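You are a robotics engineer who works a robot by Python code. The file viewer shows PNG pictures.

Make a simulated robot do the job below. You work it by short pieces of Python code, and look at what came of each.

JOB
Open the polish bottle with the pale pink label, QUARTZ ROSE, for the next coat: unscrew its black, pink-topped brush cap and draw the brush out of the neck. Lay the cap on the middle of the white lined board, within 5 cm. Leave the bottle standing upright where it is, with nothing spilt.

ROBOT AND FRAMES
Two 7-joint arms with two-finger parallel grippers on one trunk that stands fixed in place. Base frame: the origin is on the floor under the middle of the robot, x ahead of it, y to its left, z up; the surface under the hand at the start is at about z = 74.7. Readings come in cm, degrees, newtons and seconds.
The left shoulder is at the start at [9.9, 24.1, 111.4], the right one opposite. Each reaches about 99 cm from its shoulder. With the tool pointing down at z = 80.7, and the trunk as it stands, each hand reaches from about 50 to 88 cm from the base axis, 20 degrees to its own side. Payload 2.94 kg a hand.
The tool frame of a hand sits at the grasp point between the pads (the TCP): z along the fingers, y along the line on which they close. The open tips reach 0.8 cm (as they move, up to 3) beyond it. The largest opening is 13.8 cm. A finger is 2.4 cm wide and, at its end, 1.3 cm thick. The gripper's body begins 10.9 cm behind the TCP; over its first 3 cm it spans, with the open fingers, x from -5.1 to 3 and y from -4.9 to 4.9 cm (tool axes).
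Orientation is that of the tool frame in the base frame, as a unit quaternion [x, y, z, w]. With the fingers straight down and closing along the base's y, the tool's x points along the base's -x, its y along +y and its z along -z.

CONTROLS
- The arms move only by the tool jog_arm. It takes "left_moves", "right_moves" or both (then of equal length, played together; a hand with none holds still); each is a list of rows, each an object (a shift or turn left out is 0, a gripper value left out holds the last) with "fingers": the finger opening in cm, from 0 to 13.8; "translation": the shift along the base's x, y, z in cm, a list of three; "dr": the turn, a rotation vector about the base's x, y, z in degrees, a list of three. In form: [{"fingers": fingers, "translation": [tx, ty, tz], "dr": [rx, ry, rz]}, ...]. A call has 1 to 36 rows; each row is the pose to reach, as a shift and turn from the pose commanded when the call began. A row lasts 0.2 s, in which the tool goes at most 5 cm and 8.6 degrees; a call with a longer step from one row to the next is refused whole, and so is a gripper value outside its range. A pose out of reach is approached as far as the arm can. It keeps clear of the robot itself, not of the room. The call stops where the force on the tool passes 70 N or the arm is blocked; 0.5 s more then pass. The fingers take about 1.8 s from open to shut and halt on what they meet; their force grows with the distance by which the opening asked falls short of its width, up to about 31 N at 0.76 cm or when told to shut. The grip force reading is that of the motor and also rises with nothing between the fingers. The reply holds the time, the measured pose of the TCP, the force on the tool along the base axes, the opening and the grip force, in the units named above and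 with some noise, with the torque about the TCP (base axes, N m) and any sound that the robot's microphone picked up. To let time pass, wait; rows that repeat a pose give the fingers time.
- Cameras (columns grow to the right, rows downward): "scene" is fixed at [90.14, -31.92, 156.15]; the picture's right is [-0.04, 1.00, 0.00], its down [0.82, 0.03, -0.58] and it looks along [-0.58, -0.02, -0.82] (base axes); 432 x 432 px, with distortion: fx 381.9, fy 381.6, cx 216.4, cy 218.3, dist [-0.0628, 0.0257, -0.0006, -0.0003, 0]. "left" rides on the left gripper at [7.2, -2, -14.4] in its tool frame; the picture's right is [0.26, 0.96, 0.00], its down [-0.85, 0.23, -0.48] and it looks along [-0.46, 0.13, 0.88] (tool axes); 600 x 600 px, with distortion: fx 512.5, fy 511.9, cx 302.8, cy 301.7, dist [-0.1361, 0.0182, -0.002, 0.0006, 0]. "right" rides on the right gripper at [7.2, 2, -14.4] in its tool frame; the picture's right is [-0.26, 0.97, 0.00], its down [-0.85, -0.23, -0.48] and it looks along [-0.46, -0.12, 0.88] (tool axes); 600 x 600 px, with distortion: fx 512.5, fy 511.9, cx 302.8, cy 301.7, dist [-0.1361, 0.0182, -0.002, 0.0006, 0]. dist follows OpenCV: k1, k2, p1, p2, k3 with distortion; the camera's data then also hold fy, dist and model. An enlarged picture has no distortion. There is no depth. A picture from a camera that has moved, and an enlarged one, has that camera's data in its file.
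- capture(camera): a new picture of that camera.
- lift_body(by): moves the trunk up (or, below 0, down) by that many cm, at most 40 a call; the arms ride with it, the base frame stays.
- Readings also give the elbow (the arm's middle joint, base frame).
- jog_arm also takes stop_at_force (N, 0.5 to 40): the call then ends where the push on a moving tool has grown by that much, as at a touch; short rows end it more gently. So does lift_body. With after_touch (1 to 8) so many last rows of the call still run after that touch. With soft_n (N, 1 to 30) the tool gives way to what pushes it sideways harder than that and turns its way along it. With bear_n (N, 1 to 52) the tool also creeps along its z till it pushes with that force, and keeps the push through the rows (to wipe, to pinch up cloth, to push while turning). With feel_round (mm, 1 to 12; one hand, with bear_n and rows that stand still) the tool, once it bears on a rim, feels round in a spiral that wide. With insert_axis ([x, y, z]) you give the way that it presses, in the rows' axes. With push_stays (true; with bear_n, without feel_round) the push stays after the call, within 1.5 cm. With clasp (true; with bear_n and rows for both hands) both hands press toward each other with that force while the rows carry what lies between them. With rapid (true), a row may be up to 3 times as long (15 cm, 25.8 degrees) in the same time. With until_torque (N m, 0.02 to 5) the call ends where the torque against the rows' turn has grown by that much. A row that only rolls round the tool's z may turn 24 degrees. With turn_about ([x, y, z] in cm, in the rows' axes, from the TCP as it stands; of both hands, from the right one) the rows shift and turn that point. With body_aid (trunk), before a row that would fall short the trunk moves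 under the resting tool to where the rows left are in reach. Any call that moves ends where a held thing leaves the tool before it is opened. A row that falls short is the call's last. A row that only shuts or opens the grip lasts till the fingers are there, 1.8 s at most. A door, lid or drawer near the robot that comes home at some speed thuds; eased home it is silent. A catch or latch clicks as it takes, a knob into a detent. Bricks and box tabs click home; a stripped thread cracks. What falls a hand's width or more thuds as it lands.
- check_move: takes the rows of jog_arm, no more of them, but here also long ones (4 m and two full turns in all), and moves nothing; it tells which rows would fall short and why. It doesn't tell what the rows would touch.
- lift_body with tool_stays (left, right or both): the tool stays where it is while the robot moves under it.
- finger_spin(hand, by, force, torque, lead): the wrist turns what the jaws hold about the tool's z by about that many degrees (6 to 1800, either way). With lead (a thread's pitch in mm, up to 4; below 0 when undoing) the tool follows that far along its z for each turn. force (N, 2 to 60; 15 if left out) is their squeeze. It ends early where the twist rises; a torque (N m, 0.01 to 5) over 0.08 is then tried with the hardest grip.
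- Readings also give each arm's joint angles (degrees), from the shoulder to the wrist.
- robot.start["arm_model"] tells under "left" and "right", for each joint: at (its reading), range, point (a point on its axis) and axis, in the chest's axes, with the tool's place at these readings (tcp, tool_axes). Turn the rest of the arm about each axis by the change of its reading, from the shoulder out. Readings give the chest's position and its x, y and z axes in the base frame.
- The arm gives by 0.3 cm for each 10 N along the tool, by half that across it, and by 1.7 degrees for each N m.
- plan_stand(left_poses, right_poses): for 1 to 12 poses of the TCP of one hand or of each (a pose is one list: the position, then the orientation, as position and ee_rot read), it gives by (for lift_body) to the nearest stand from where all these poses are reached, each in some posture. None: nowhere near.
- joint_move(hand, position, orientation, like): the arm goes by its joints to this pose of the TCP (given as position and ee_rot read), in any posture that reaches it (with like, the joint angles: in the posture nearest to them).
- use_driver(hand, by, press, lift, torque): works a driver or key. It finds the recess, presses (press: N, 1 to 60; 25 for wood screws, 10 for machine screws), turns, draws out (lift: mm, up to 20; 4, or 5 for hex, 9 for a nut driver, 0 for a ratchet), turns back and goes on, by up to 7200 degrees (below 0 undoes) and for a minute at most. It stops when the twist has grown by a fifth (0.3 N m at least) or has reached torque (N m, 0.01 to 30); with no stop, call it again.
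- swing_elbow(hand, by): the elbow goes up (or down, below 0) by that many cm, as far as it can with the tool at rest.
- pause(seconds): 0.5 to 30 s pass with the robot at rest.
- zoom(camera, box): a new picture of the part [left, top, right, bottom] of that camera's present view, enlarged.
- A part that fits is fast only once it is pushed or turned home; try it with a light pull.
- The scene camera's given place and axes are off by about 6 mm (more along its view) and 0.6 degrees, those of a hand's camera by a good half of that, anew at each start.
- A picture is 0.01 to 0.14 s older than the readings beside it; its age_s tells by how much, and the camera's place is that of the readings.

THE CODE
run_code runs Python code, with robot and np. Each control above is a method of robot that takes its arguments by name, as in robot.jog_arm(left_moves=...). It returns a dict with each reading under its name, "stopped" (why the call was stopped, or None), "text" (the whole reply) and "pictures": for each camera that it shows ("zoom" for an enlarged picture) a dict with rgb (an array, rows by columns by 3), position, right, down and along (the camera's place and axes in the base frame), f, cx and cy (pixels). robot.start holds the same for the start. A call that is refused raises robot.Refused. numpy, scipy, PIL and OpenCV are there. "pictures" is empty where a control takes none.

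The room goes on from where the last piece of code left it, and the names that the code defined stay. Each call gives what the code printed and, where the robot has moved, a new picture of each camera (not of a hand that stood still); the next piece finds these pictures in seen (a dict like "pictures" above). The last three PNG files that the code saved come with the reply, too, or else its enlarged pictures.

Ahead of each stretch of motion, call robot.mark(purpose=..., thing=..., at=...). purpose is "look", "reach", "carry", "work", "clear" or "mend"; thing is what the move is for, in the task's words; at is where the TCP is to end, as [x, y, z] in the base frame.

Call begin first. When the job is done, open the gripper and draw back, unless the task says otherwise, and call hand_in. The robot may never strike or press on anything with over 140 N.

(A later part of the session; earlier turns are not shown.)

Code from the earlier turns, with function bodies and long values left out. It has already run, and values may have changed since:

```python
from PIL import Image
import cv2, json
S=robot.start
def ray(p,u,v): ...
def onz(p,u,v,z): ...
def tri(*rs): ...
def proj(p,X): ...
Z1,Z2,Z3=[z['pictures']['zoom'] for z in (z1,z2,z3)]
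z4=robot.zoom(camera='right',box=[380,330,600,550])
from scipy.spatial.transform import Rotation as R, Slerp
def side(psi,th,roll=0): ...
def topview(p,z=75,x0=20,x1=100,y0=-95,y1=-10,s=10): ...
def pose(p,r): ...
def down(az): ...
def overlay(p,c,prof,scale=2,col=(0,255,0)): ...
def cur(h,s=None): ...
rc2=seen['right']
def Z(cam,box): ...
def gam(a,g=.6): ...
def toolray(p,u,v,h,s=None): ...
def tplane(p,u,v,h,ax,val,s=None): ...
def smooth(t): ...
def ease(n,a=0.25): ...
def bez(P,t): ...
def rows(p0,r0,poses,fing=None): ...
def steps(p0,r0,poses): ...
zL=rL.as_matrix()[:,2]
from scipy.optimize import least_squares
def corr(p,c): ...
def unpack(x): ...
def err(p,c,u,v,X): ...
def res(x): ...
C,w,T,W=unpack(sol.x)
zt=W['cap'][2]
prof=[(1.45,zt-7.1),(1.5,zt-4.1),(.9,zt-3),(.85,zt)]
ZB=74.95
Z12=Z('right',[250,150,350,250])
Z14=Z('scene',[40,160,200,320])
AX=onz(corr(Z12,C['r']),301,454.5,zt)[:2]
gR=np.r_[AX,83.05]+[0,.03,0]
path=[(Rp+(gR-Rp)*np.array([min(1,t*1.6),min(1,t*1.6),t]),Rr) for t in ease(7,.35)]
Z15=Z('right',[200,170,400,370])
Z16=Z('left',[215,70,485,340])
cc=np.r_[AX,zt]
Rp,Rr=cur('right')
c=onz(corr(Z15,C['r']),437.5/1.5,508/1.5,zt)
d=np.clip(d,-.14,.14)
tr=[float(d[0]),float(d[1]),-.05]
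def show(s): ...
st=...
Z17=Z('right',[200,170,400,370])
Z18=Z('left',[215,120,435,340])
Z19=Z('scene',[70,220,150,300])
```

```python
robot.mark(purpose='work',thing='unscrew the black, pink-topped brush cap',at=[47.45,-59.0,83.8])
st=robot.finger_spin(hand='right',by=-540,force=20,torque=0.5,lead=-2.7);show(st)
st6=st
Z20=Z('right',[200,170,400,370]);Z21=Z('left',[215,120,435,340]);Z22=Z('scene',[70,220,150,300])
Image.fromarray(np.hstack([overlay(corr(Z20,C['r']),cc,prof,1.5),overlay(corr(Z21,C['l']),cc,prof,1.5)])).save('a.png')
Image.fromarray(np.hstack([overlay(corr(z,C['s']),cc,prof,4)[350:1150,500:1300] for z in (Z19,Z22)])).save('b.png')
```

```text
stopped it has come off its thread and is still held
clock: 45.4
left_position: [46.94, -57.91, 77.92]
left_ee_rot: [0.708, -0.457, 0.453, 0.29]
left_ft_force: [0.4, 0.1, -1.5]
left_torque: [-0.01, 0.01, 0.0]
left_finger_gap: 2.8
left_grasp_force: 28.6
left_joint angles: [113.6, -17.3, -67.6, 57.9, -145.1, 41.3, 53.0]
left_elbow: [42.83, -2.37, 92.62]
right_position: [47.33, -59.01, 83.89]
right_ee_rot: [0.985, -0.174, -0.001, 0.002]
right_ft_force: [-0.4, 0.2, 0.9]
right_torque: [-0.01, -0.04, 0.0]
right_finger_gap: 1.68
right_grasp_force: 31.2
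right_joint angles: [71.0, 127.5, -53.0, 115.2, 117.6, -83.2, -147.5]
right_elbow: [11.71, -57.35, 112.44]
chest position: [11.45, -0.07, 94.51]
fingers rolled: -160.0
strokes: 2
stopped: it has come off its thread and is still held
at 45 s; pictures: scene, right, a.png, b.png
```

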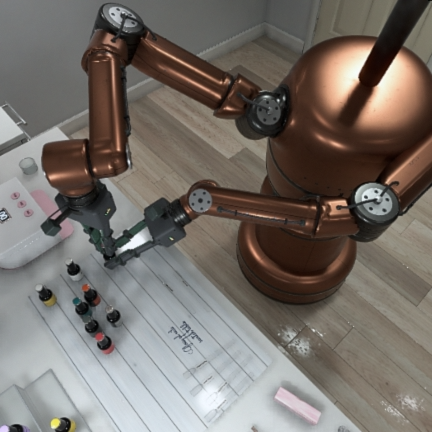

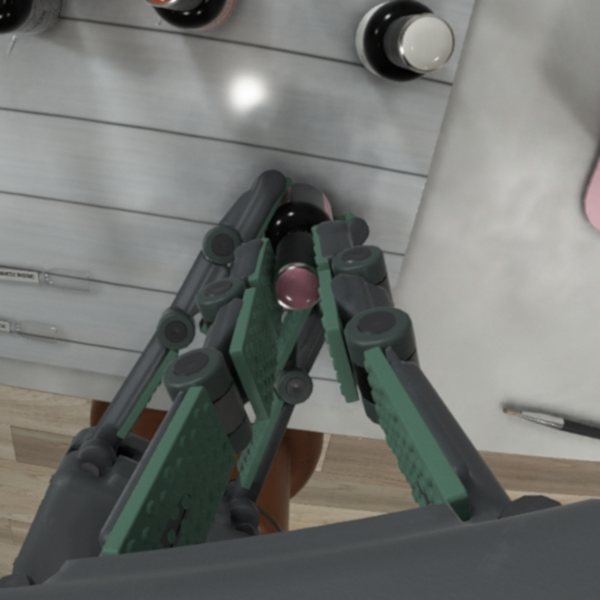

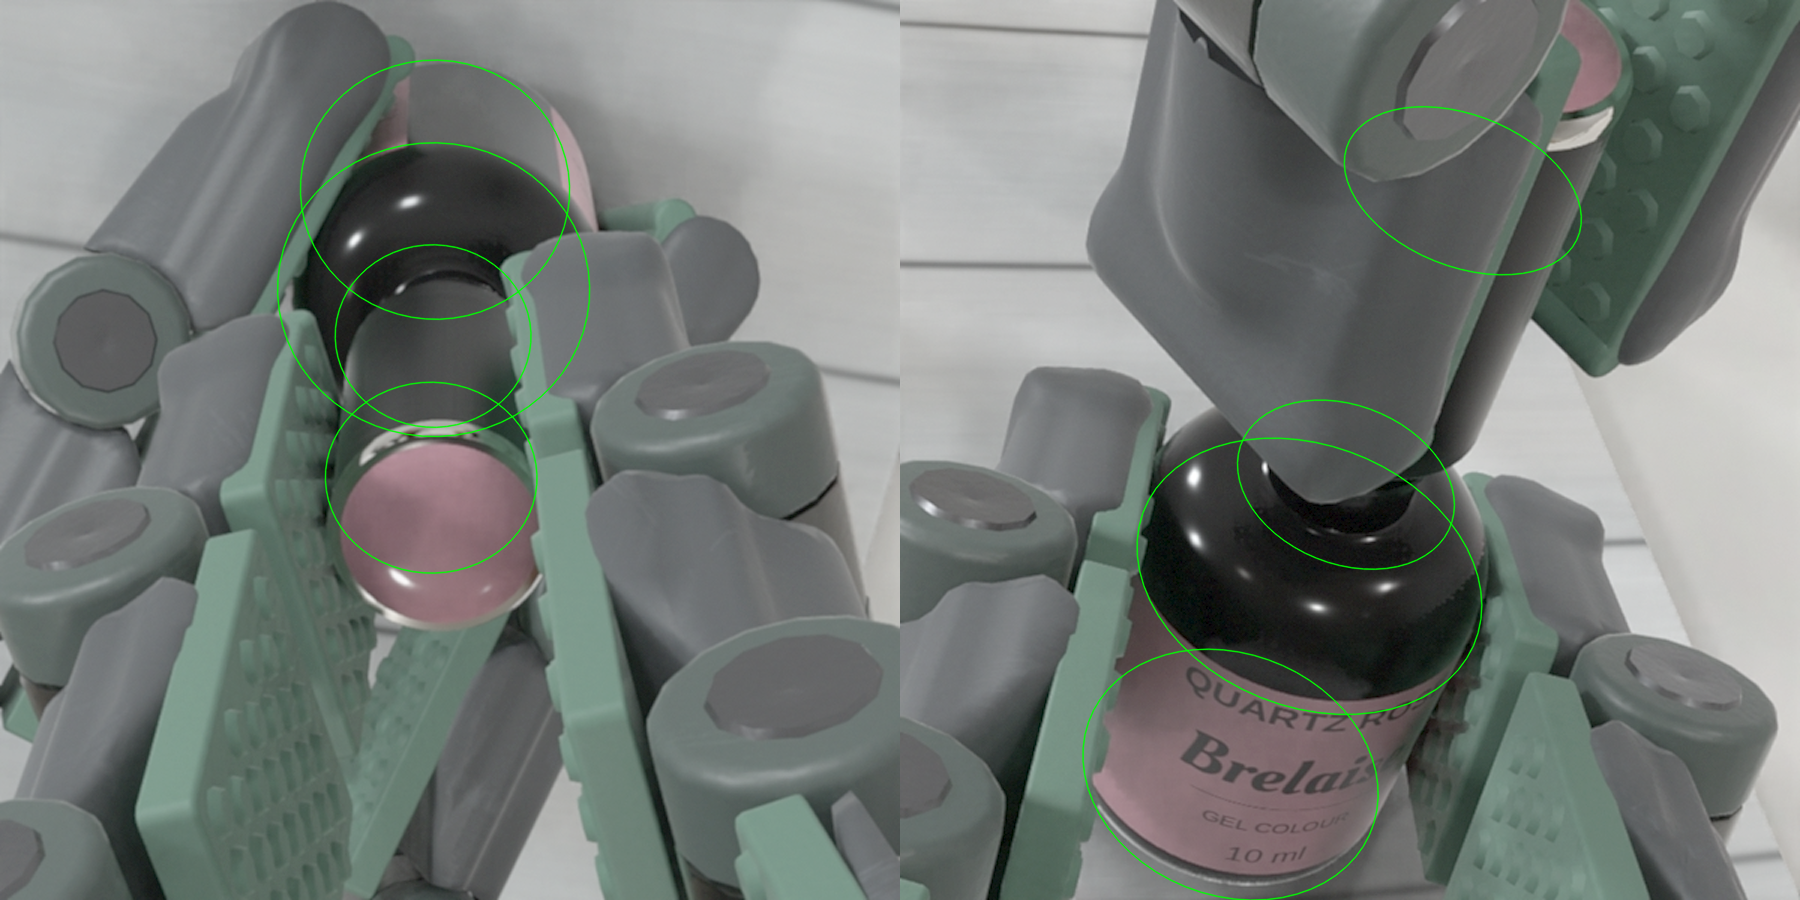

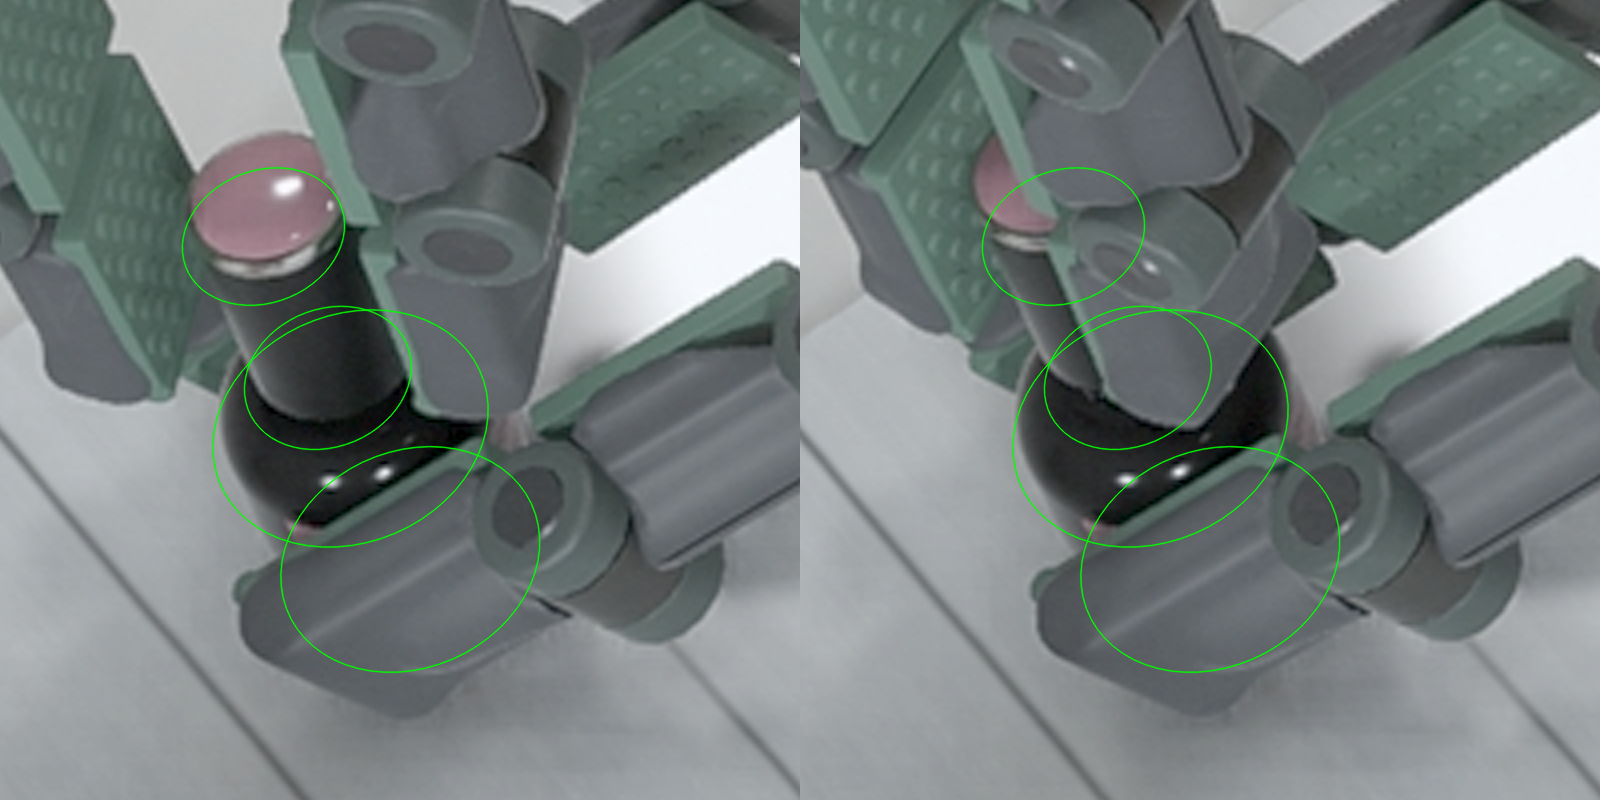

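```python
Rp,Rr=cur('right');Lp,Lr=cur('left')
cs=corr(Z3,C['s']);cr=corr(z4['pictures']['zoom'],C['r'])
cA=onz(corr(Z1,C['s']),368,9,ZB);cB=onz(cs,44,222,ZB);cC=onz(cs,408,314,ZB);cD=onz(cr,288,405,ZB)
MID=(cA+cB+cC+cD)/4;print(cA,cB,cC,cD,MID,(cB+cC)/2)
print(Rr.as_matrix())
for nm,uv in [('stick1 tip',(318,312)),('stick1 end',(419,407)),('stick2 tip',(364,300))]: print(nm,onz(corr(Z14,C['s']),*uv,ZB))
print('silver',onz(cs,167,238,82.06),'red',onz(cs,153,280,82.06))
Lback=[(Lp,Lr),(Lp-12*zL,Lr),(np.array([42,-20,92.]),side(-90,45)),(np.array([42,-20,92.]),side(-90,45)),(np.array([42,-20,92.]),side(-90,45))]
for psi in (-45,-30,-20,-10,0,10):
    r=side(psi,18);p=np.r_[MID[:2]+[0,1],76.8]-r.apply([0,0,2.4])
    pr=[(Rp+[0,0,6],Rr),(Rp+[0,0,6],Rr),(Rp+[0,0,6],Rr),(p+[0,0,9],r),(p,r)]
    print(psi,robot.check_move(left_moves=rows(Lp,Lr,Lback),right_moves=rows(Rp,Rr,pr))['text'])
```

```text
[ 35.12 -54.8   74.95] [ 57.48 -77.1   74.95] [ 68.75 -20.78  74.95] [ 91.63 -43.58  74.95] [ 63.24 -49.07  74.95] [ 63.11 -48.94  74.95]
[[ 0.94 -0.34 -0.  ]
 [-0.34 -0.94 -0.  ]
 [-0.    0.   -1.  ]]
stick1 tip [ 50.6  -47.67  74.95]
stick1 end [ 58.94 -38.05  74.95]
stick2 tip [ 49.23 -43.73  74.95]
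silver [ 61.9  -55.17  82.06] red [ 67.85 -55.81  82.06]
-45 right hand would fall short: row 4, 5 (row 4: joint 2, 4 at its end (1 is at the shoulder); short by 7.8 cm and 31.0 degrees; the last pose is in reach with the trunk moved by 5.0 cm; with body_aid the robot looks for a place from which the rows are in reach)
-30 right hand would fall short: row 4, 5 (row 4: joint 2, 4 at its end (1 is at the shoulder); short by 7.7 cm and 30.0 degrees; the last pose is in reach with the trunk moved by 5.0 cm; with body_aid the robot looks for a place from which the rows are in reach)
-20 right hand would fall short: row 4 (row 4: joint 2, 4 at its end (1 is at the shoulder); short by 7.1 cm and 28.0 degrees; the last pose is in reach with the trunk moved by 10.0 cm; with body_aid the robot looks for a place from which the rows are in reach)
-10 every row is in reach
0 every row is in reach
10 every row is in reach
at 45 s; pictures: scene
```

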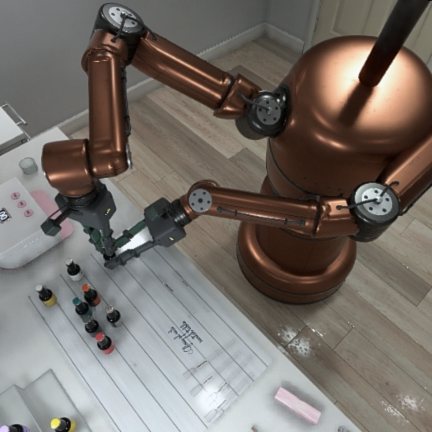

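```python
robot.mark(purpose='work',thing='draw the brush out of the neck',at=[float(x) for x in Rp+[0,0,5.8]])
st=robot.jog_arm(right_moves=[{'translation':[0,0,float(5.8*t)]} for t in ease(12,.15)],stop_at_force=8);show(st)
st7=st
Z23=Z('left',[190,0,500,310]);Z24=Z('scene',[55,190,145,280]);Z25=Z('right',[200,140,400,340])
Image.fromarray(gam(np.hstack([Z23['rgb'],Z25['rgb']]),.7)).save('a.png')
Image.fromarray(gam(Z24['rgb'])).resize((864,864),Image.BICUBIC).save('b.png')
```

```text
stopped None
clock: 48.4
left_position: [46.93, -57.93, 77.92]
left_ee_rot: [0.709, -0.456, 0.454, 0.29]
left_ft_force: [-0.6, -0.2, -0.2]
left_torque: [0.04, -0.01, -0.02]
left_finger_gap: 2.8
left_grasp_force: 28.2
left_joint angles: [113.6, -17.3, -67.6, 57.8, -145.0, 41.2, 53.0]
left_elbow: [42.68, -2.4, 92.9]
right_position: [47.35, -59.12, 89.76]
right_ee_rot: [0.985, -0.175, -0.001, 0.002]
right_ft_force: [0.1, -0.7, 0.0]
right_torque: [-0.01, 0.01, -0.01]
right_finger_gap: 1.68
right_grasp_force: 30.8
right_joint angles: [72.9, 127.0, -46.2, 110.6, 120.2, -92.6, -147.5]
right_elbow: [11.71, -57.35, 112.44]
right joints allow a turn about the tool's z of: [330.0, -20.0]
chest position: [11.44, -0.07, 94.51]
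at 48 s; pictures: scene, right, a.png, b.png
```

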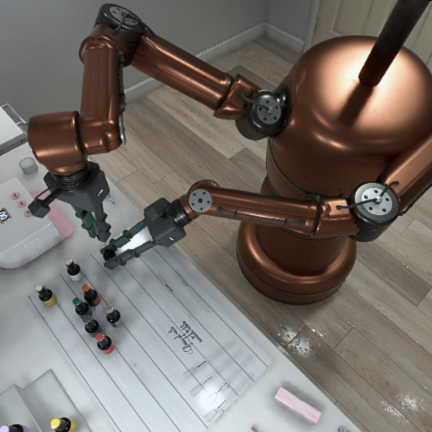

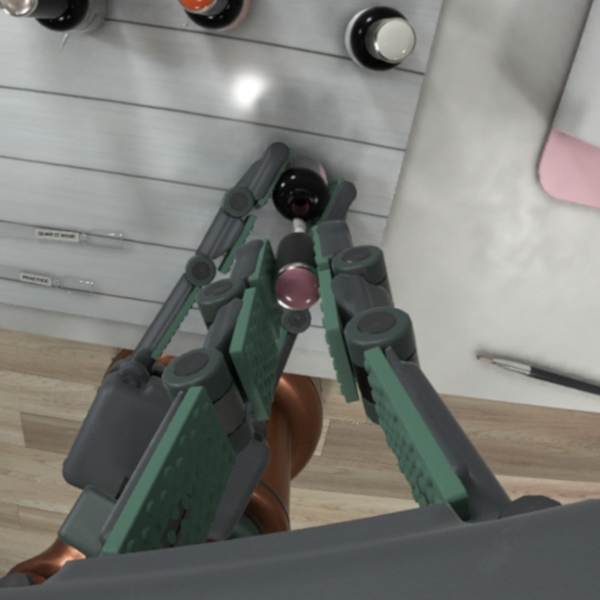

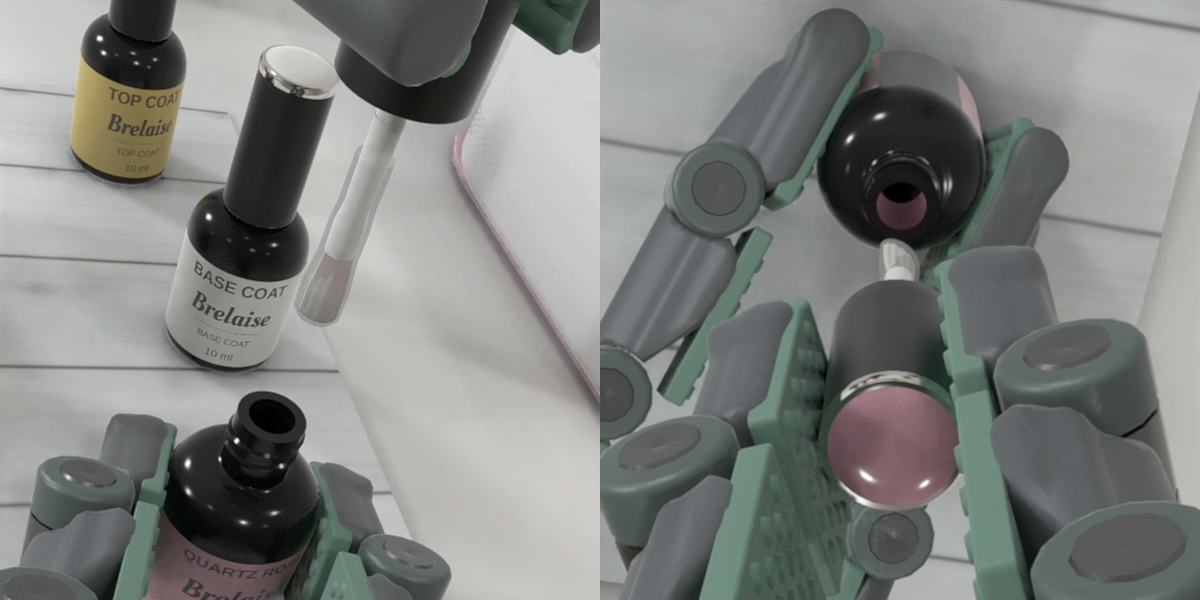

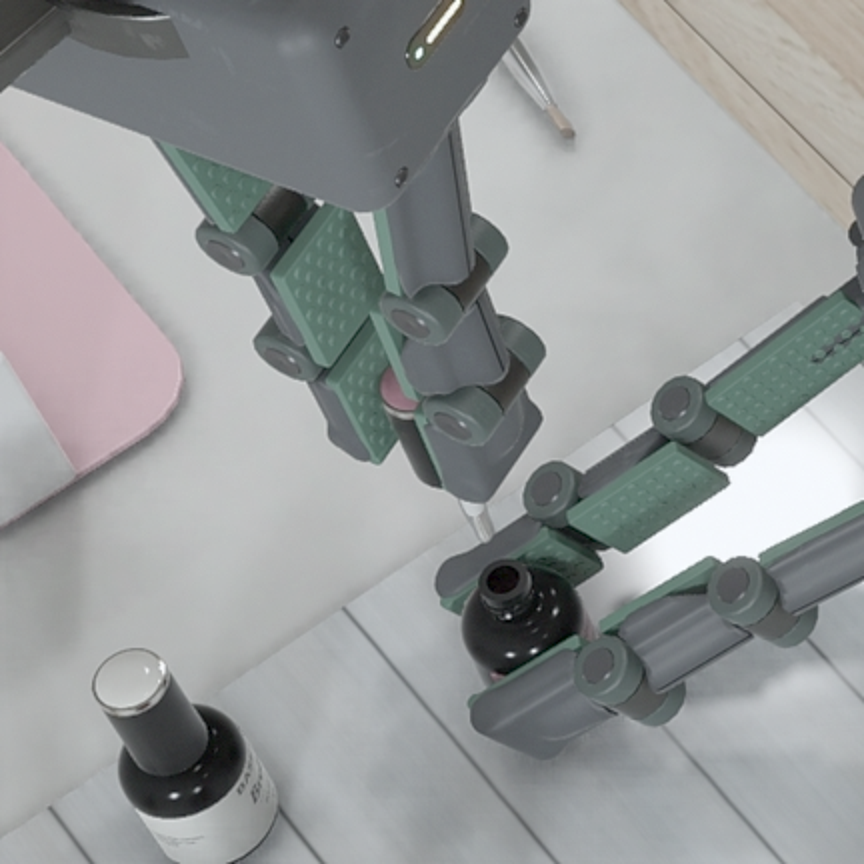

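```python
Rp,Rr=cur('right');Lp,Lr=cur('left')
l=corr(Z23,C['l']);s_=corr(Z24,C['s']);r_=corr(Z25,C['r'])
tip=tri(ray(l,317,318),ray(r_,296,244),ray(s_,243,269));print('tip',tip,Rr.inv().apply(tip[0]-Rp))
neck=tri(ray(l,272,418),ray(r_,301,205),ray(s_,252,290));print('neck',neck)
print('cap top',tplane(r_,293,447,'right',0,0))
print('cap bottom',tri(ray(l,411,80),(Rp,Rr.apply([0,0,1]))))
Z26=Z('left',[215,160,415,360])
pr=[(1.45,ZB),(1.5,ZB+3.0),(.55,neck[0][2])]
Image.fromarray(overlay(corr(Z26,C['l']),neck[0],pr,1.5)).save('a.png')
Lend=np.array([43,-24,89.]);rLe=side(-85,40)
L1=Lp+[0,0,-.2]
sl=Slerp([0,1],R.concatenate([Lr,rLe]))
pathLb=[(bez([L1,L1-14*zL,Lend+[-1,-10,-1],Lend],t),sl(smooth(np.clip((t-.2)/.8,0,1)))) for t in ease(15,.35)]
print(steps(L1,Lr,pathLb),robot.check_move(left_moves=rows(Lp,Lr,pathLb))['text'])
for p,r in pathLb[:7]: print(p,r.inv().apply(np.r_[neck[0][:2],77]-p))
```

```text
tip (array([ 47.29, -59.2 ,  82.26]), [0.08, 0.07, 0.11]) [-0.02  0.06  7.5 ]
neck (array([ 47.27, -59.21,  80.18]), [0.07, 0.08, 0.08])
cap top [0.   0.09 0.8 ]
cap bottom (array([ 47.3 , -59.14,  85.91]), [0.04, 0.04])
(np.float64(3.95690481050817), np.float64(4.7284658537498965)) every row is in reach
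[ 46.77 -57.59  77.89] [-0.1   0.23  1.9 ]
[ 46.33 -56.57  78.41] [-0.1   0.25  3.13]
[ 45.64 -54.87  79.25] [-0.1   0.34  5.14]
[ 44.82 -52.47  80.38] [-0.06  0.59  7.91]
[ 43.96 -49.37  81.76] [ 0.05  1.07 11.37]
[ 43.23 -45.78  83.24] [ 0.56  1.54 15.27]
[ 42.74 -42.18  84.59] [ 1.66  1.68 19.05]
at 48 s; pictures: scene, a.png
```

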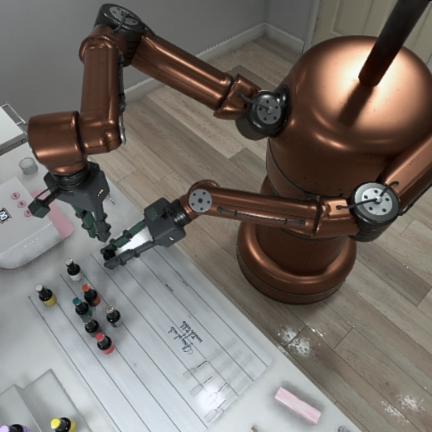

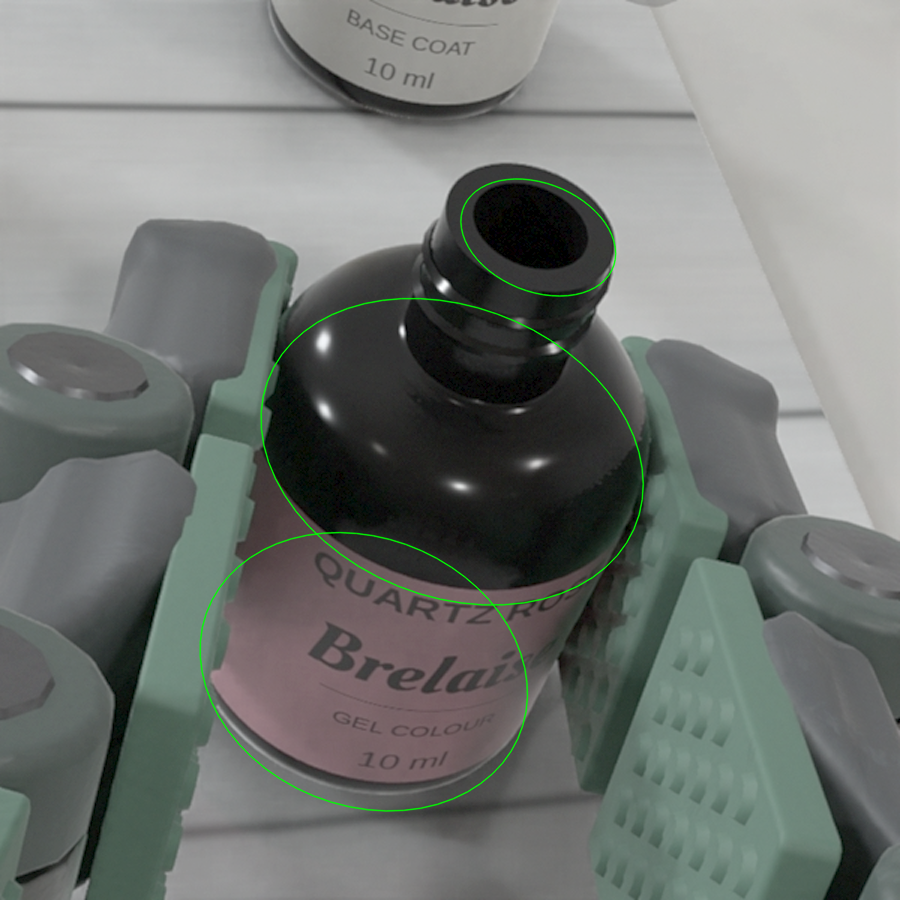

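```python
robot.mark(purpose='clear',thing='QUARTZ ROSE polish bottle',at=[float(x) for x in Lend])
st=robot.jog_arm(left_moves=[{'translation':[0,0,-z]} for z in (.1,.2,.26)],stop_at_force=3);show(st)
Lp,Lr=cur('left')
if Lp[2]<77.8 or st['stopped']:
    sl=Slerp([0,1],R.concatenate([Lr,rLe]))
    pathLb=[(bez([Lp,Lp-14*zL,Lend+[-2,-10,-1],Lend],t),sl(smooth(np.clip((t-.2)/.8,0,1)))) for t in ease(15,.35)]
    st=robot.jog_arm(left_moves=[{'fingers':3.3},{'fingers':4.8}]+rows(Lp,Lr,pathLb,4.8));show(st)
```

```text
stopped None
clock: 49.6
left_position: [46.72, -57.88, 77.78]
left_ee_rot: [0.709, -0.456, 0.454, 0.29]
left_ft_force: [0.6, -0.2, -0.5]
left_torque: [0.01, 0.01, 0.01]
left_finger_gap: 2.8
left_grasp_force: 28.4
left_joint angles: [113.3, -17.3, -67.8, 58.0, -145.4, 41.2, 53.3]
left_elbow: [42.87, -2.29, 92.6]
right_position: [47.36, -59.11, 89.76]
right_ee_rot: [0.985, -0.175, -0.001, 0.002]
right_ft_force: [-0.6, -0.4, -0.4]
right_torque: [0.01, -0.02, -0.01]
right_finger_gap: 1.68
right_grasp_force: 31.4
right_joint angles: [72.9, 127.0, -46.2, 110.6, 120.2, -92.6, -147.5]
right_elbow: [11.71, -57.35, 112.44]
left joints allow a turn about the tool's z of: [280.0, -140.0]
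chest position: [11.45, -0.07, 94.51]
stopped None
clock: 54.1
left_position: [43.19, -24.04, 89.09]
left_ee_rot: [0.667, -0.611, 0.314, 0.288]
left_ft_force: [-0.7, 0.6, -0.8]
left_torque: [-0.02, 0.01, 0.01]
left_finger_gap: 4.76
left_grasp_force: 0.1
left_joint angles: [110.0, 34.4, -59.6, 114.0, -97.8, 54.3, 24.5]
left_elbow: [53.17, 27.85, 100.11]
right_position: [47.35, -59.07, 89.77]
right_ee_rot: [0.985, -0.175, -0.001, 0.002]
right_ft_force: [-0.1, -0.6, -0.2]
right_torque: [-0.01, -0.01, 0.01]
right_finger_gap: 1.68
right_grasp_force: 30.8
right_joint angles: [72.9, 127.0, -46.2, 110.6, 120.2, -92.6, -147.5]
right_elbow: [12.06, -57.19, 112.4]
left joints allow a turn about the tool's z of: [190.0, -150.0]
chest position: [11.44, -0.04, 94.51]
at 54 s; pictures: scene, left
```

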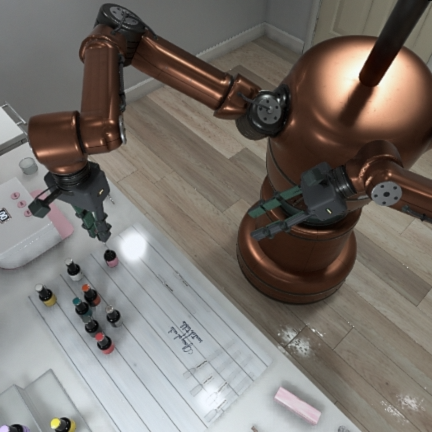

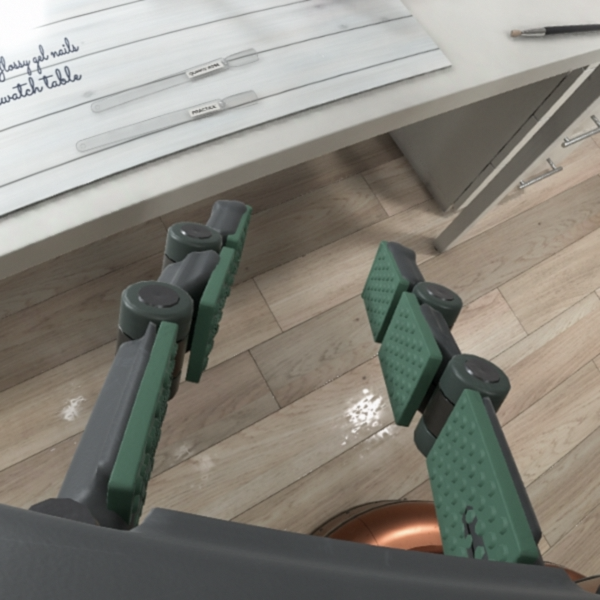

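```python
Rp,Rr=cur('right')
PS,THL=-2,16
rP=side(PS,THL)
capP=np.array([62.3,-48.5])
pP=np.r_[capP,0]-rP.apply([0,0,2.35]);pP[2]=ZB+.27+7.5*np.sin(np.radians(THL))
hov=pP+[0,0,2.5]
sl=Slerp([0,1],R.concatenate([Rr,rP]))
pathC=[(bez([Rp,[50,-54,90.5],hov+[-1,0,7],hov],t),sl(min(1,t/.93))) for t in ease(20,.25)]
print(pP,steps(Rp,Rr,pathC),robot.check_move(right_moves=rows(Rp,Rr,pathC+[(pP,rP)]))['text'])
def boxp(x,y,z,n=7): return np.array(np.meshgrid(np.linspace(*x,n),np.linspace(*y,n),np.linspace(*z,n))).reshape(3,-1).T
hand=np.vstack([boxp((-1.4,1.4),(-3,3),(-3,3.1)),boxp((-1.4,1.4),(-3.8,3.8),(-11,-3)),boxp((-5.1,3),(-4.9,4.9),(-14,-10.9)),boxp((-5.1,3),(-6.5,6.5),(-20,-14)),boxp((-4.5,4.5),(-4.5,4.5),(-30,-20)),boxp((-.25,.25),(-.25,.25),(3,7.5),4)])
bots=[(47.1,-59.2,80.1),(61.9,-55.2,82.1),(67.85,-55.8,82.1),(57.45,-61.3,82.1),(51.3,-66.5,82.1)]
for p,r in pathC+[(pP,rP)]:
    P=p+r.apply(hand)
    print(p,round(P[:,2].min()-ZB,2),[round(float(np.hypot(np.maximum(0,np.hypot(P[:,0]-b[0],P[:,1]-b[1])-1.5),np.maximum(0,P[:,2]-b[2])).min()),1) for b in bots])
M=S['arm_model']['right']
def fk(q):
    Rm=R.identity();t=np.zeros(3);pts=[];axs=[]
    for i in range(7):
        p=Rm.apply(M['point'][i])+t;a=Rm.apply(M['axis'][i]);pts.append(p);axs.append(a)
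        d=R.from_rotvec(a*np.radians(q[i]-M['at'][i]));Rm=d*Rm;t=d.apply(t-p)+p
    Cm=np.array(st['chest axes']).T;c=np.array(st['chest position'])
    return np.array(pts)@Cm.T+c,np.array(axs)@Cm.T,Cm@(Rm.apply(M['tcp'])+t)+c,R.from_matrix(Cm@Rm.as_matrix()@np.array(M['tool_axes']).T)
q=np.array(st['right_joint angles']);print(fk(q)[2],fk(q)[3].as_quat())
rg=np.array(M['range'])
for i,(p,r) in enumerate(pathC+[(pP,rP)]):
    q0=q.copy()
    q=least_squares(lambda q:np.r_[fk(q)[2]-p,(fk(q)[3]*r.inv()).as_rotvec(degrees=True),.01*(q-q0)],q0,bounds=(rg[:,0],rg[:,1])).x
    if i%4==0: f=fk(q);print(q,'elbow',f[0][3],'wrist',f[0][5],'ax6',f[1][5])
```

```text
[ 60.04 -48.42  77.29] (np.float64(1.519060457520425), np.float64(5.447400987174277)) every row is in reach
[ 47.4  -58.97  89.78] 7.33 [2.2, 11.7, 17.2, 8.5, 6.1]
[ 47.58 -58.66  89.82] 7.36 [2.2, 11.4, 17.0, 8.2, 6.2]
[ 47.89 -58.15  89.85] 7.41 [2.3, 11.1, 16.6, 7.7, 6.4]
[ 48.4  -57.43  89.85] 7.44 [2.5, 10.5, 16.0, 7.0, 6.6]
[ 49.15 -56.52  89.77] 7.46 [3.5, 9.4, 15.2, 6.2, 7.1]
[ 50.07 -55.51  89.57] 7.42 [5.0, 7.7, 13.6, 5.6, 7.8]
[ 51.08 -54.53  89.26] 7.34 [6.1, 6.1, 12.0, 5.3, 8.5]
[ 52.14 -53.58  88.84] 7.21 [6.5, 4.5, 10.5, 5.6, 9.2]
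[ 53.23 -52.68  88.31] 7.03 [7.3, 3.1, 9.0, 5.9, 10.0]
[ 54.32 -51.84  87.67] 6.8 [8.4, 2.2, 7.7, 5.9, 10.9]
[ 55.39 -51.06  86.94] 6.51 [9.2, 2.0, 6.5, 6.0, 11.9]
[ 56.42 -50.37  86.1 ] 6.18 [9.2, 2.5, 5.7, 6.5, 12.3]
[ 57.37 -49.76  85.16] 5.78 [8.2, 2.1, 5.2, 7.1, 12.5]
[ 58.22 -49.25  84.13] 5.33 [6.7, 1.6, 5.0, 7.6, 12.8]
[ 58.94 -48.86  83.  ] 4.81 [5.4, 1.7, 5.1, 7.6, 12.7]
[ 59.47 -48.6   81.91] 4.29 [4.3, 2.0, 5.0, 7.6, 12.2]
[ 59.78 -48.48  81.01] 3.75 [3.8, 2.1, 4.9, 7.6, 11.8]
[ 59.95 -48.43  80.34] 3.08 [3.7, 2.2, 4.8, 7.7, 11.7]
[ 60.02 -48.42  79.93] 2.67 [3.6, 2.2, 4.7, 7.7, 11.7]
[ 60.04 -48.42  79.79] 2.53 [3.6, 2.2, 4.7, 7.7, 11.6]
[ 60.04 -48.42  77.29] 0.03 [3.4, 2.2, 4.7, 7.7, 11.4]
[ 47.35 -59.    89.79] [ 0.98 -0.17 -0.    0.  ]
[  73.01  127.32  -46.39  111.03  120.05  -91.93 -147.49] elbow [ 11.57 -57.22 112.5 ] wrist [ 47.24 -58.83 115.49] ax6 [ 0.22 -0.98  0.01]
[  76.8   133.99  -50.6   121.76  117.13  -76.06 -146.42] elbow [  7.53 -55.8  113.63] wrist [ 43.36 -55.44 114.79] ax6 [ 0.27 -0.96  0.1 ]
[  79.48  141.14  -61.04  138.4    98.37  -46.4  -137.  ] elbow [  3.33 -54.06 114.13] wrist [ 38.78 -50.77 109.48] ax6 [ 0.4  -0.85  0.35]
[ 83.19 139.06 -91.26 143.88  22.24 -22.8  -89.37] elbow [  3.58 -55.71 111.49] wrist [ 36.19 -47.99  99.64] ax6 [ 0.56 -0.08  0.83]
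[ 127.6   137.62 -144.27  132.71  -36.08  -24.44  -63.12] elbow [  3.73 -59.32  98.27] wrist [ 35.09 -47.61  88.1 ] ax6 [0.26 0.44 0.86]
[ 123.4   130.86 -147.    128.18  -51.59  -29.25  -44.8 ] elbow [  7.16 -60.15 100.58] wrist [ 35.35 -47.55  84.39] ax6 [0.22 0.7  0.68]
at 54 s; pictures: scene
```

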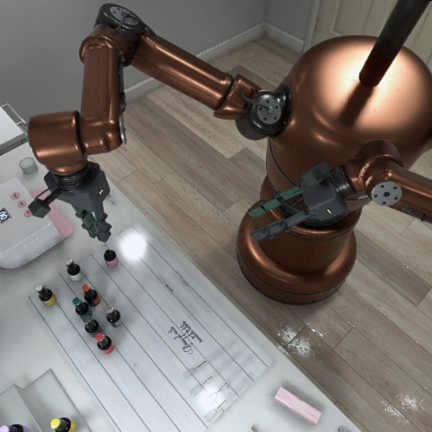

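```python
zw=Z('scene',[15,95,125,205])
f=fk(np.array(st['right_joint angles']))
im=cv2.resize(gam(zw['rgb']),None,fx=2,fy=2,interpolation=cv2.INTER_CUBIC)
def ring(c,a,rad,n=40):
    u=np.cross(a,[.1,.2,1.]);u/=np.linalg.norm(u);v=np.cross(a,u);t=np.linspace(0,2*np.pi,n)[:,None]
    return c+rad*(u*np.cos(t)+v*np.sin(t))
for d,rad in ((-8.5,2.8),(3.5,3.6),(-4,3.6)):
    cv2.polylines(im,[np.round(proj(corr(zw,C['s']),ring(f[0][5]+d*f[1][5],f[1][5],rad)).T*2).astype('i4')],False,(0,255,0),1)
Image.fromarray(im).save('a.png')
qf=q.copy()
def low(q):
    f=fk(q);P=ring(f[0][5]-9*f[1][5],f[1][5],2.9);return P[P[:,2].argmin()]
for ps in (-2,3):
  r=side(ps,16);p=np.r_[62.0,-48,0]-r.apply([0,0,2.35]);p[2]=pP[2]
  for ez in (90,95,100,105,110,115):
    o=least_squares(lambda q:np.r_[fk(q)[2]-p,(fk(q)[3]*r.inv()).as_rotvec(degrees=True),.1*(fk(q)[0][3][2]-ez)],np.clip(qf,rg[:,0]+1,rg[:,1]-1),bounds=(rg[:,0],rg[:,1]),max_nfev=40)
    print(ps,ez,o.x,round(o.cost,3),fk(o.x)[0][3],low(o.x))
print('table edge',[onz(corr(rc2,C['r']),*uv,74.7) for uv in ((215,0),(356,86),(490,168))])
```

```text
-2 90 [ 123.03  131.17 -147.    129.24  -51.07  -29.8   -45.81] 0.567 [  6.94 -60.09 100.58] [ 33.79 -51.49  76.18]
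-2 95 [ 122.89  130.97 -147.    129.22  -51.18  -30.03  -45.59] 0.161 [  7.05 -60.12 100.64] [ 33.81 -51.48  76.14]
-2 100 [ 122.75  130.76 -147.    129.2   -51.28  -30.26  -45.38] 0.003 [  7.16 -60.14 100.71] [ 33.83 -51.48  76.11]
-2 105 [ 101.94  125.22 -130.13  129.54  -55.12  -35.51  -34.55] 0.0 [ 10.13 -59.99 105.  ] [ 33.87 -52.9   77.04]
-2 110 [ 55.76 122.78 -88.57 130.03 -55.9  -43.25 -22.95] 0.0 [ 14.52 -58.68 110.  ] [ 34.07 -54.25  78.31]
-2 115 [ 10.44 129.83 -50.12 128.82 -55.1  -53.32 -10.17] 0.0 [ 20.55 -55.14 115.  ] [ 34.44 -55.41  79.99]
3 90 [ 128.63  135.96 -147.    124.47  -62.36  -17.61  -37.87] 0.36 [  4.75 -59.64  98.35] [ 34.19 -55.    76.82]
3 95 [ 128.37  135.6  -147.    124.47  -62.44  -18.03  -37.6 ] 0.063 [  4.92 -59.69  98.5 ] [ 34.24 -54.98  76.79]
3 100 [ 124.21  133.42 -144.26  124.46  -64.6   -20.05  -33.37] 0.0 [  5.79 -59.85 100.  ] [ 34.36 -55.47  77.15]
3 105 [ 102.9   127.02 -128.08  125.01  -68.3   -27.64  -22.27] 0.0 [  9.08 -59.8  105.  ] [ 34.68 -56.72  78.39]
3 110 [ 61.9  123.88 -92.86 125.75 -67.67 -37.14 -13.28] 0.0 [ 13.45 -58.64 110.  ] [ 35.01 -57.54  79.56]
3 115 [ 14.66 129.56 -53.64 124.91 -64.93 -49.39  -3.26] 0.0 [ 19.68 -55.33 115.  ] [ 35.43 -58.23  80.98]
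table edge [array([ 26.73, -59.17,  74.7 ]), array([ 33.82, -52.23,  74.7 ]), array([ 41.18, -44.56,  74.7 ])]
at 54 s; pictures: a.png
```

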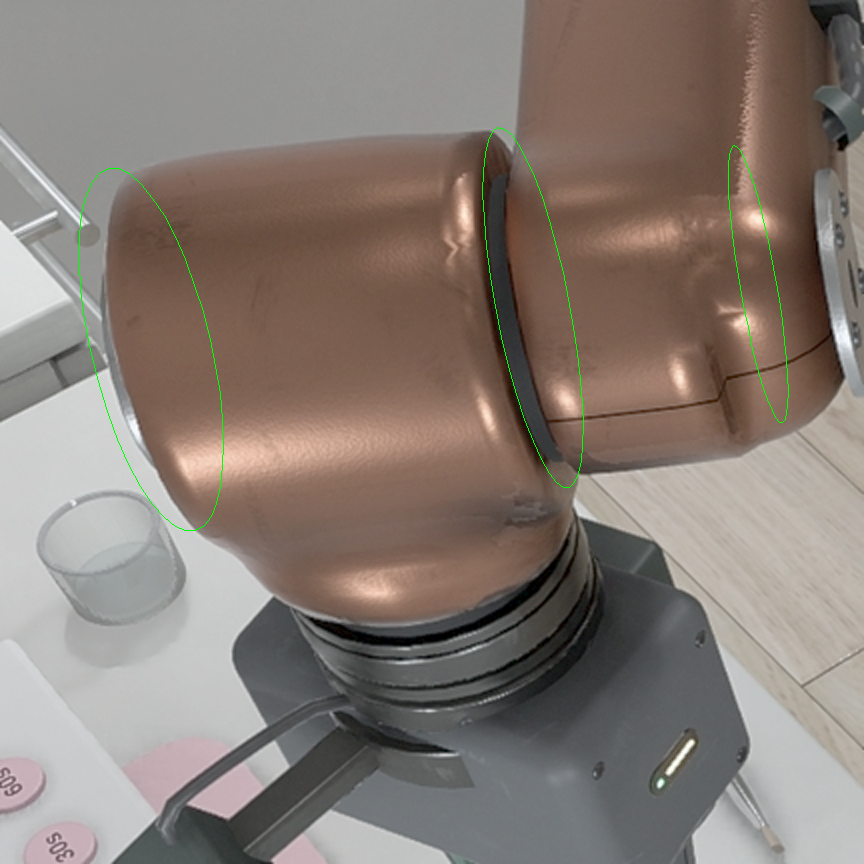

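```python
PS,THL=2,16
rP=side(PS,THL);capP=np.array([62.2,-47.8])
pP=np.r_[capP,0]-rP.apply([0,0,2.35]);pP[2]=ZB+.27+7.5*np.sin(np.radians(THL))
hov=pP+[0,0,2.0]
sl=Slerp([0,1],R.concatenate([Rr,rP]))
pathC=[(bez([Rp,[51,-53,91],hov+[0,0,8],hov],t),sl(min(1,t/.95))) for t in ease(22,.25)]
for p,r in pathC[::2]+[(pP,rP)]:
    P=p+r.apply(hand)
    print(p,round(P[:,2].min()-ZB,2),[round(float(np.hypot(np.maximum(0,np.hypot(P[:,0]-b[0],P[:,1]-b[1])-1.5),np.maximum(0,P[:,2]-b[2])).min()),1) for b in bots])
c=robot.check_move(right_moves=rows(Rp,Rr,pathC+[(pP,rP)]))['text'];print(c)
if 'short' not in c:
    robot.mark(purpose='carry',thing='brush cap to the middle of the white lined board',at=[float(x) for x in pP])
    st=robot.jog_arm(right_moves=rows(Rp,Rr,pathC));show(st);print(hov,rP.as_quat())
    Z27=Z('scene',[70,180,230,340])
    Image.fromarray(gam(Z27['rgb'])).resize((864,864),Image.BICUBIC).save('b.png')
    lc5=robot.capture(camera='left')['pictures']['left'];Image.fromarray(lc5['rgb']).save('a.png')
```

```text
[ 47.41 -58.97  89.79] 7.34 [2.2, 11.7, 17.2, 8.5, 6.1]
[ 47.93 -58.17  89.92] 7.46 [2.3, 11.1, 16.6, 7.8, 6.4]
[ 49.13 -56.62  90.  ] 7.63 [3.4, 9.7, 15.4, 6.5, 7.2]
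[ 50.99 -54.63  89.75] 7.66 [6.4, 6.6, 12.6, 5.7, 8.6]
[ 53.01 -52.8   89.07] 7.46 [7.5, 3.9, 9.8, 6.3, 10.1]
[ 55.02 -51.19  87.99] 7.04 [9.4, 2.4, 7.4, 6.4, 11.8]
[ 56.87 -49.85  86.49] 6.38 [10.0, 3.1, 6.0, 7.1, 12.8]
[ 58.41 -48.82  84.6 ] 5.45 [7.3, 2.1, 5.7, 8.1, 13.2]
[ 59.47 -48.16  82.34] 4.26 [4.6, 2.6, 5.3, 7.9, 12.0]
[ 59.88 -47.92  80.44] 3.18 [3.1, 2.9, 5.2, 8.0, 11.2]
[ 59.94 -47.88  79.42] 2.16 [3.0, 2.9, 5.2, 8.0, 11.1]
[ 59.94 -47.88  77.29] 0.03 [2.9, 2.9, 5.2, 8.0, 10.9]
every row is in reach
stopped None
clock: 59.1
left_position: [43.18, -24.04, 89.07]
left_ee_rot: [0.668, -0.612, 0.313, 0.287]
left_ft_force: [-0.1, -0.4, -0.2]
left_torque: [0.0, 0.02, -0.01]
left_finger_gap: 4.76
left_grasp_force: 0.1
left_joint angles: [110.1, 34.4, -59.7, 113.9, -97.7, 54.3, 24.5]
left_elbow: [53.08, 28.06, 100.26]
right_position: [59.88, -47.7, 79.23]
right_ee_rot: [0.799, 0.016, 0.601, -0.01]
right_ft_force: [0.1, -0.1, 0.0]
right_torque: [0.0, 0.02, 0.0]
right_finger_gap: 1.68
right_grasp_force: 30.8
right_joint angles: [128.9, 137.0, -145.9, 128.0, -49.5, -18.6, -51.1]
right_elbow: [4.0, -59.36, 97.83]
right joints allow a turn about the tool's z of: [220.0, -150.0]
chest position: [11.45, -0.04, 94.49]
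[ 59.94 -47.88  79.29] [ 0.8   0.01  0.6  -0.01]
at 59 s; pictures: scene, right, b.png, a.png
```

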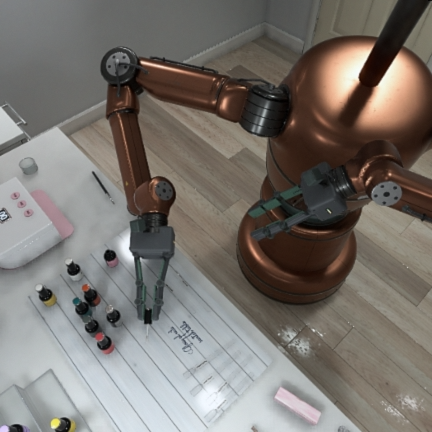

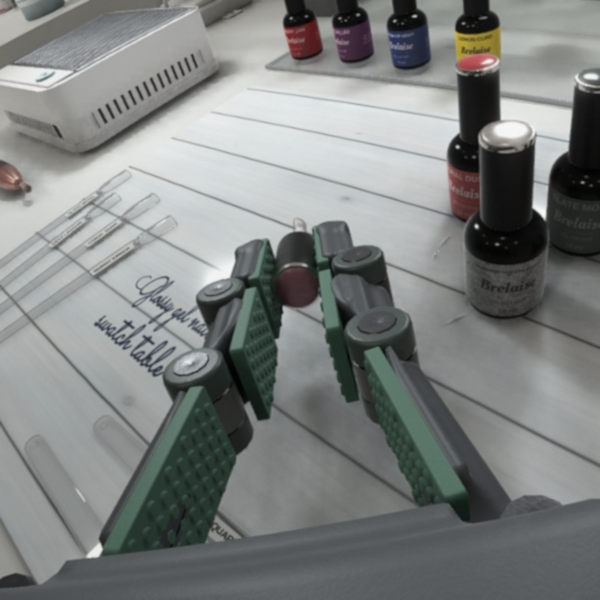

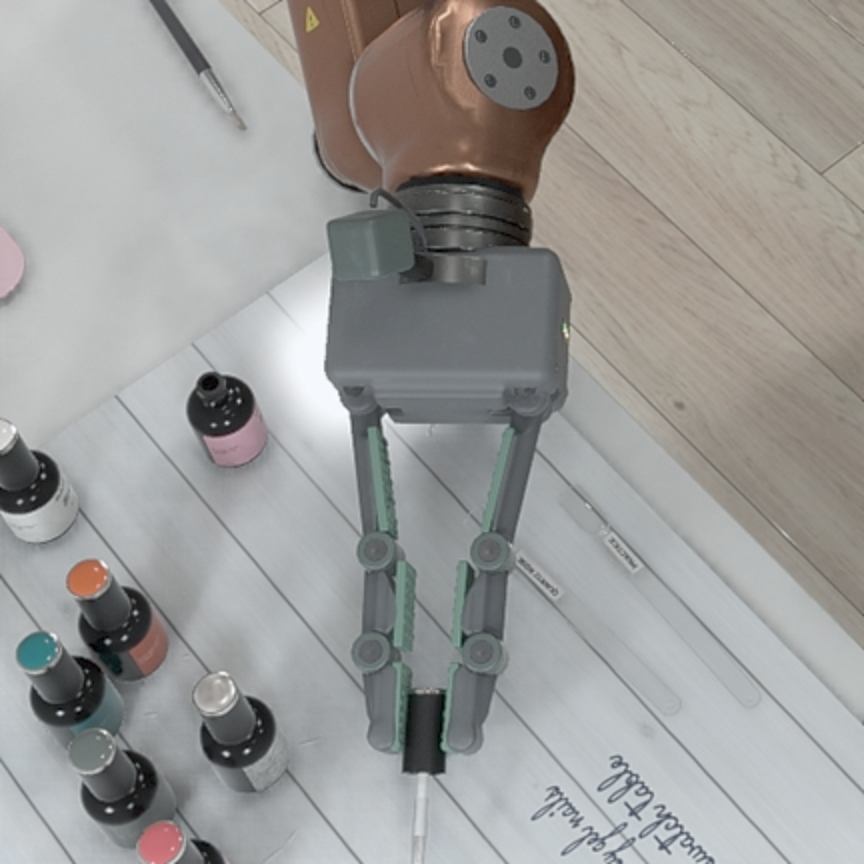

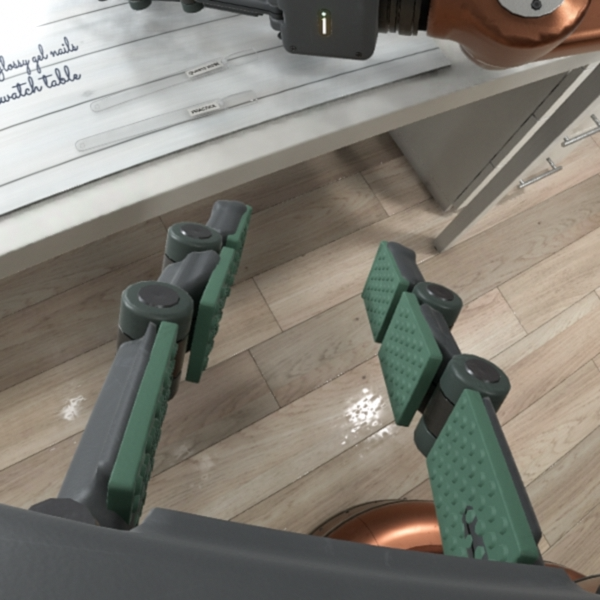

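```python
st8=st;rc8=seen['right']
f=fk(np.array(st['right_joint angles']))
for d,rad in ((-10.4,2.4),(-9,3.)):
    P=ring(f[0][5]+d*f[1][5],f[1][5],rad);print(P[P[:,2].argmin()])
print('plate edge',tri(ray(corr(Z27,C['s']),175,93),ray(corr(lc5,C['l']),490,68)))
print('silver top',tri(ray(corr(rc8,C['r']),507,133),ray(corr(Z27,C['s']),107.5,346),ray(corr(rc2,C['r']),402,491)))
print('corner D',tri(ray(corr(rc8,C['r']),255,84),ray(cr,288,405)))
Z28=Z('right',[70,250,250,430]);Z29=Z('scene',[135,300,215,380])
Image.fromarray(np.hstack([Z28['rgb'],cv2.copyMakeBorder(Z29['rgb'],0,168,0,0,0)])).save('a.png')
```

```text
[ 33.89 -53.66  77.02]
[ 34.32 -52.34  77.66]
plate edge (array([ 31.67, -56.72,  74.27]), [0.7, 0.7])
silver top (array([ 61.93, -55.36,  82.13]), [0.17, 0.14, 0.16])
corner D (array([ 91.74, -43.84,  74.87]), [0.27, 0.27])
at 59 s; pictures: a.png
```

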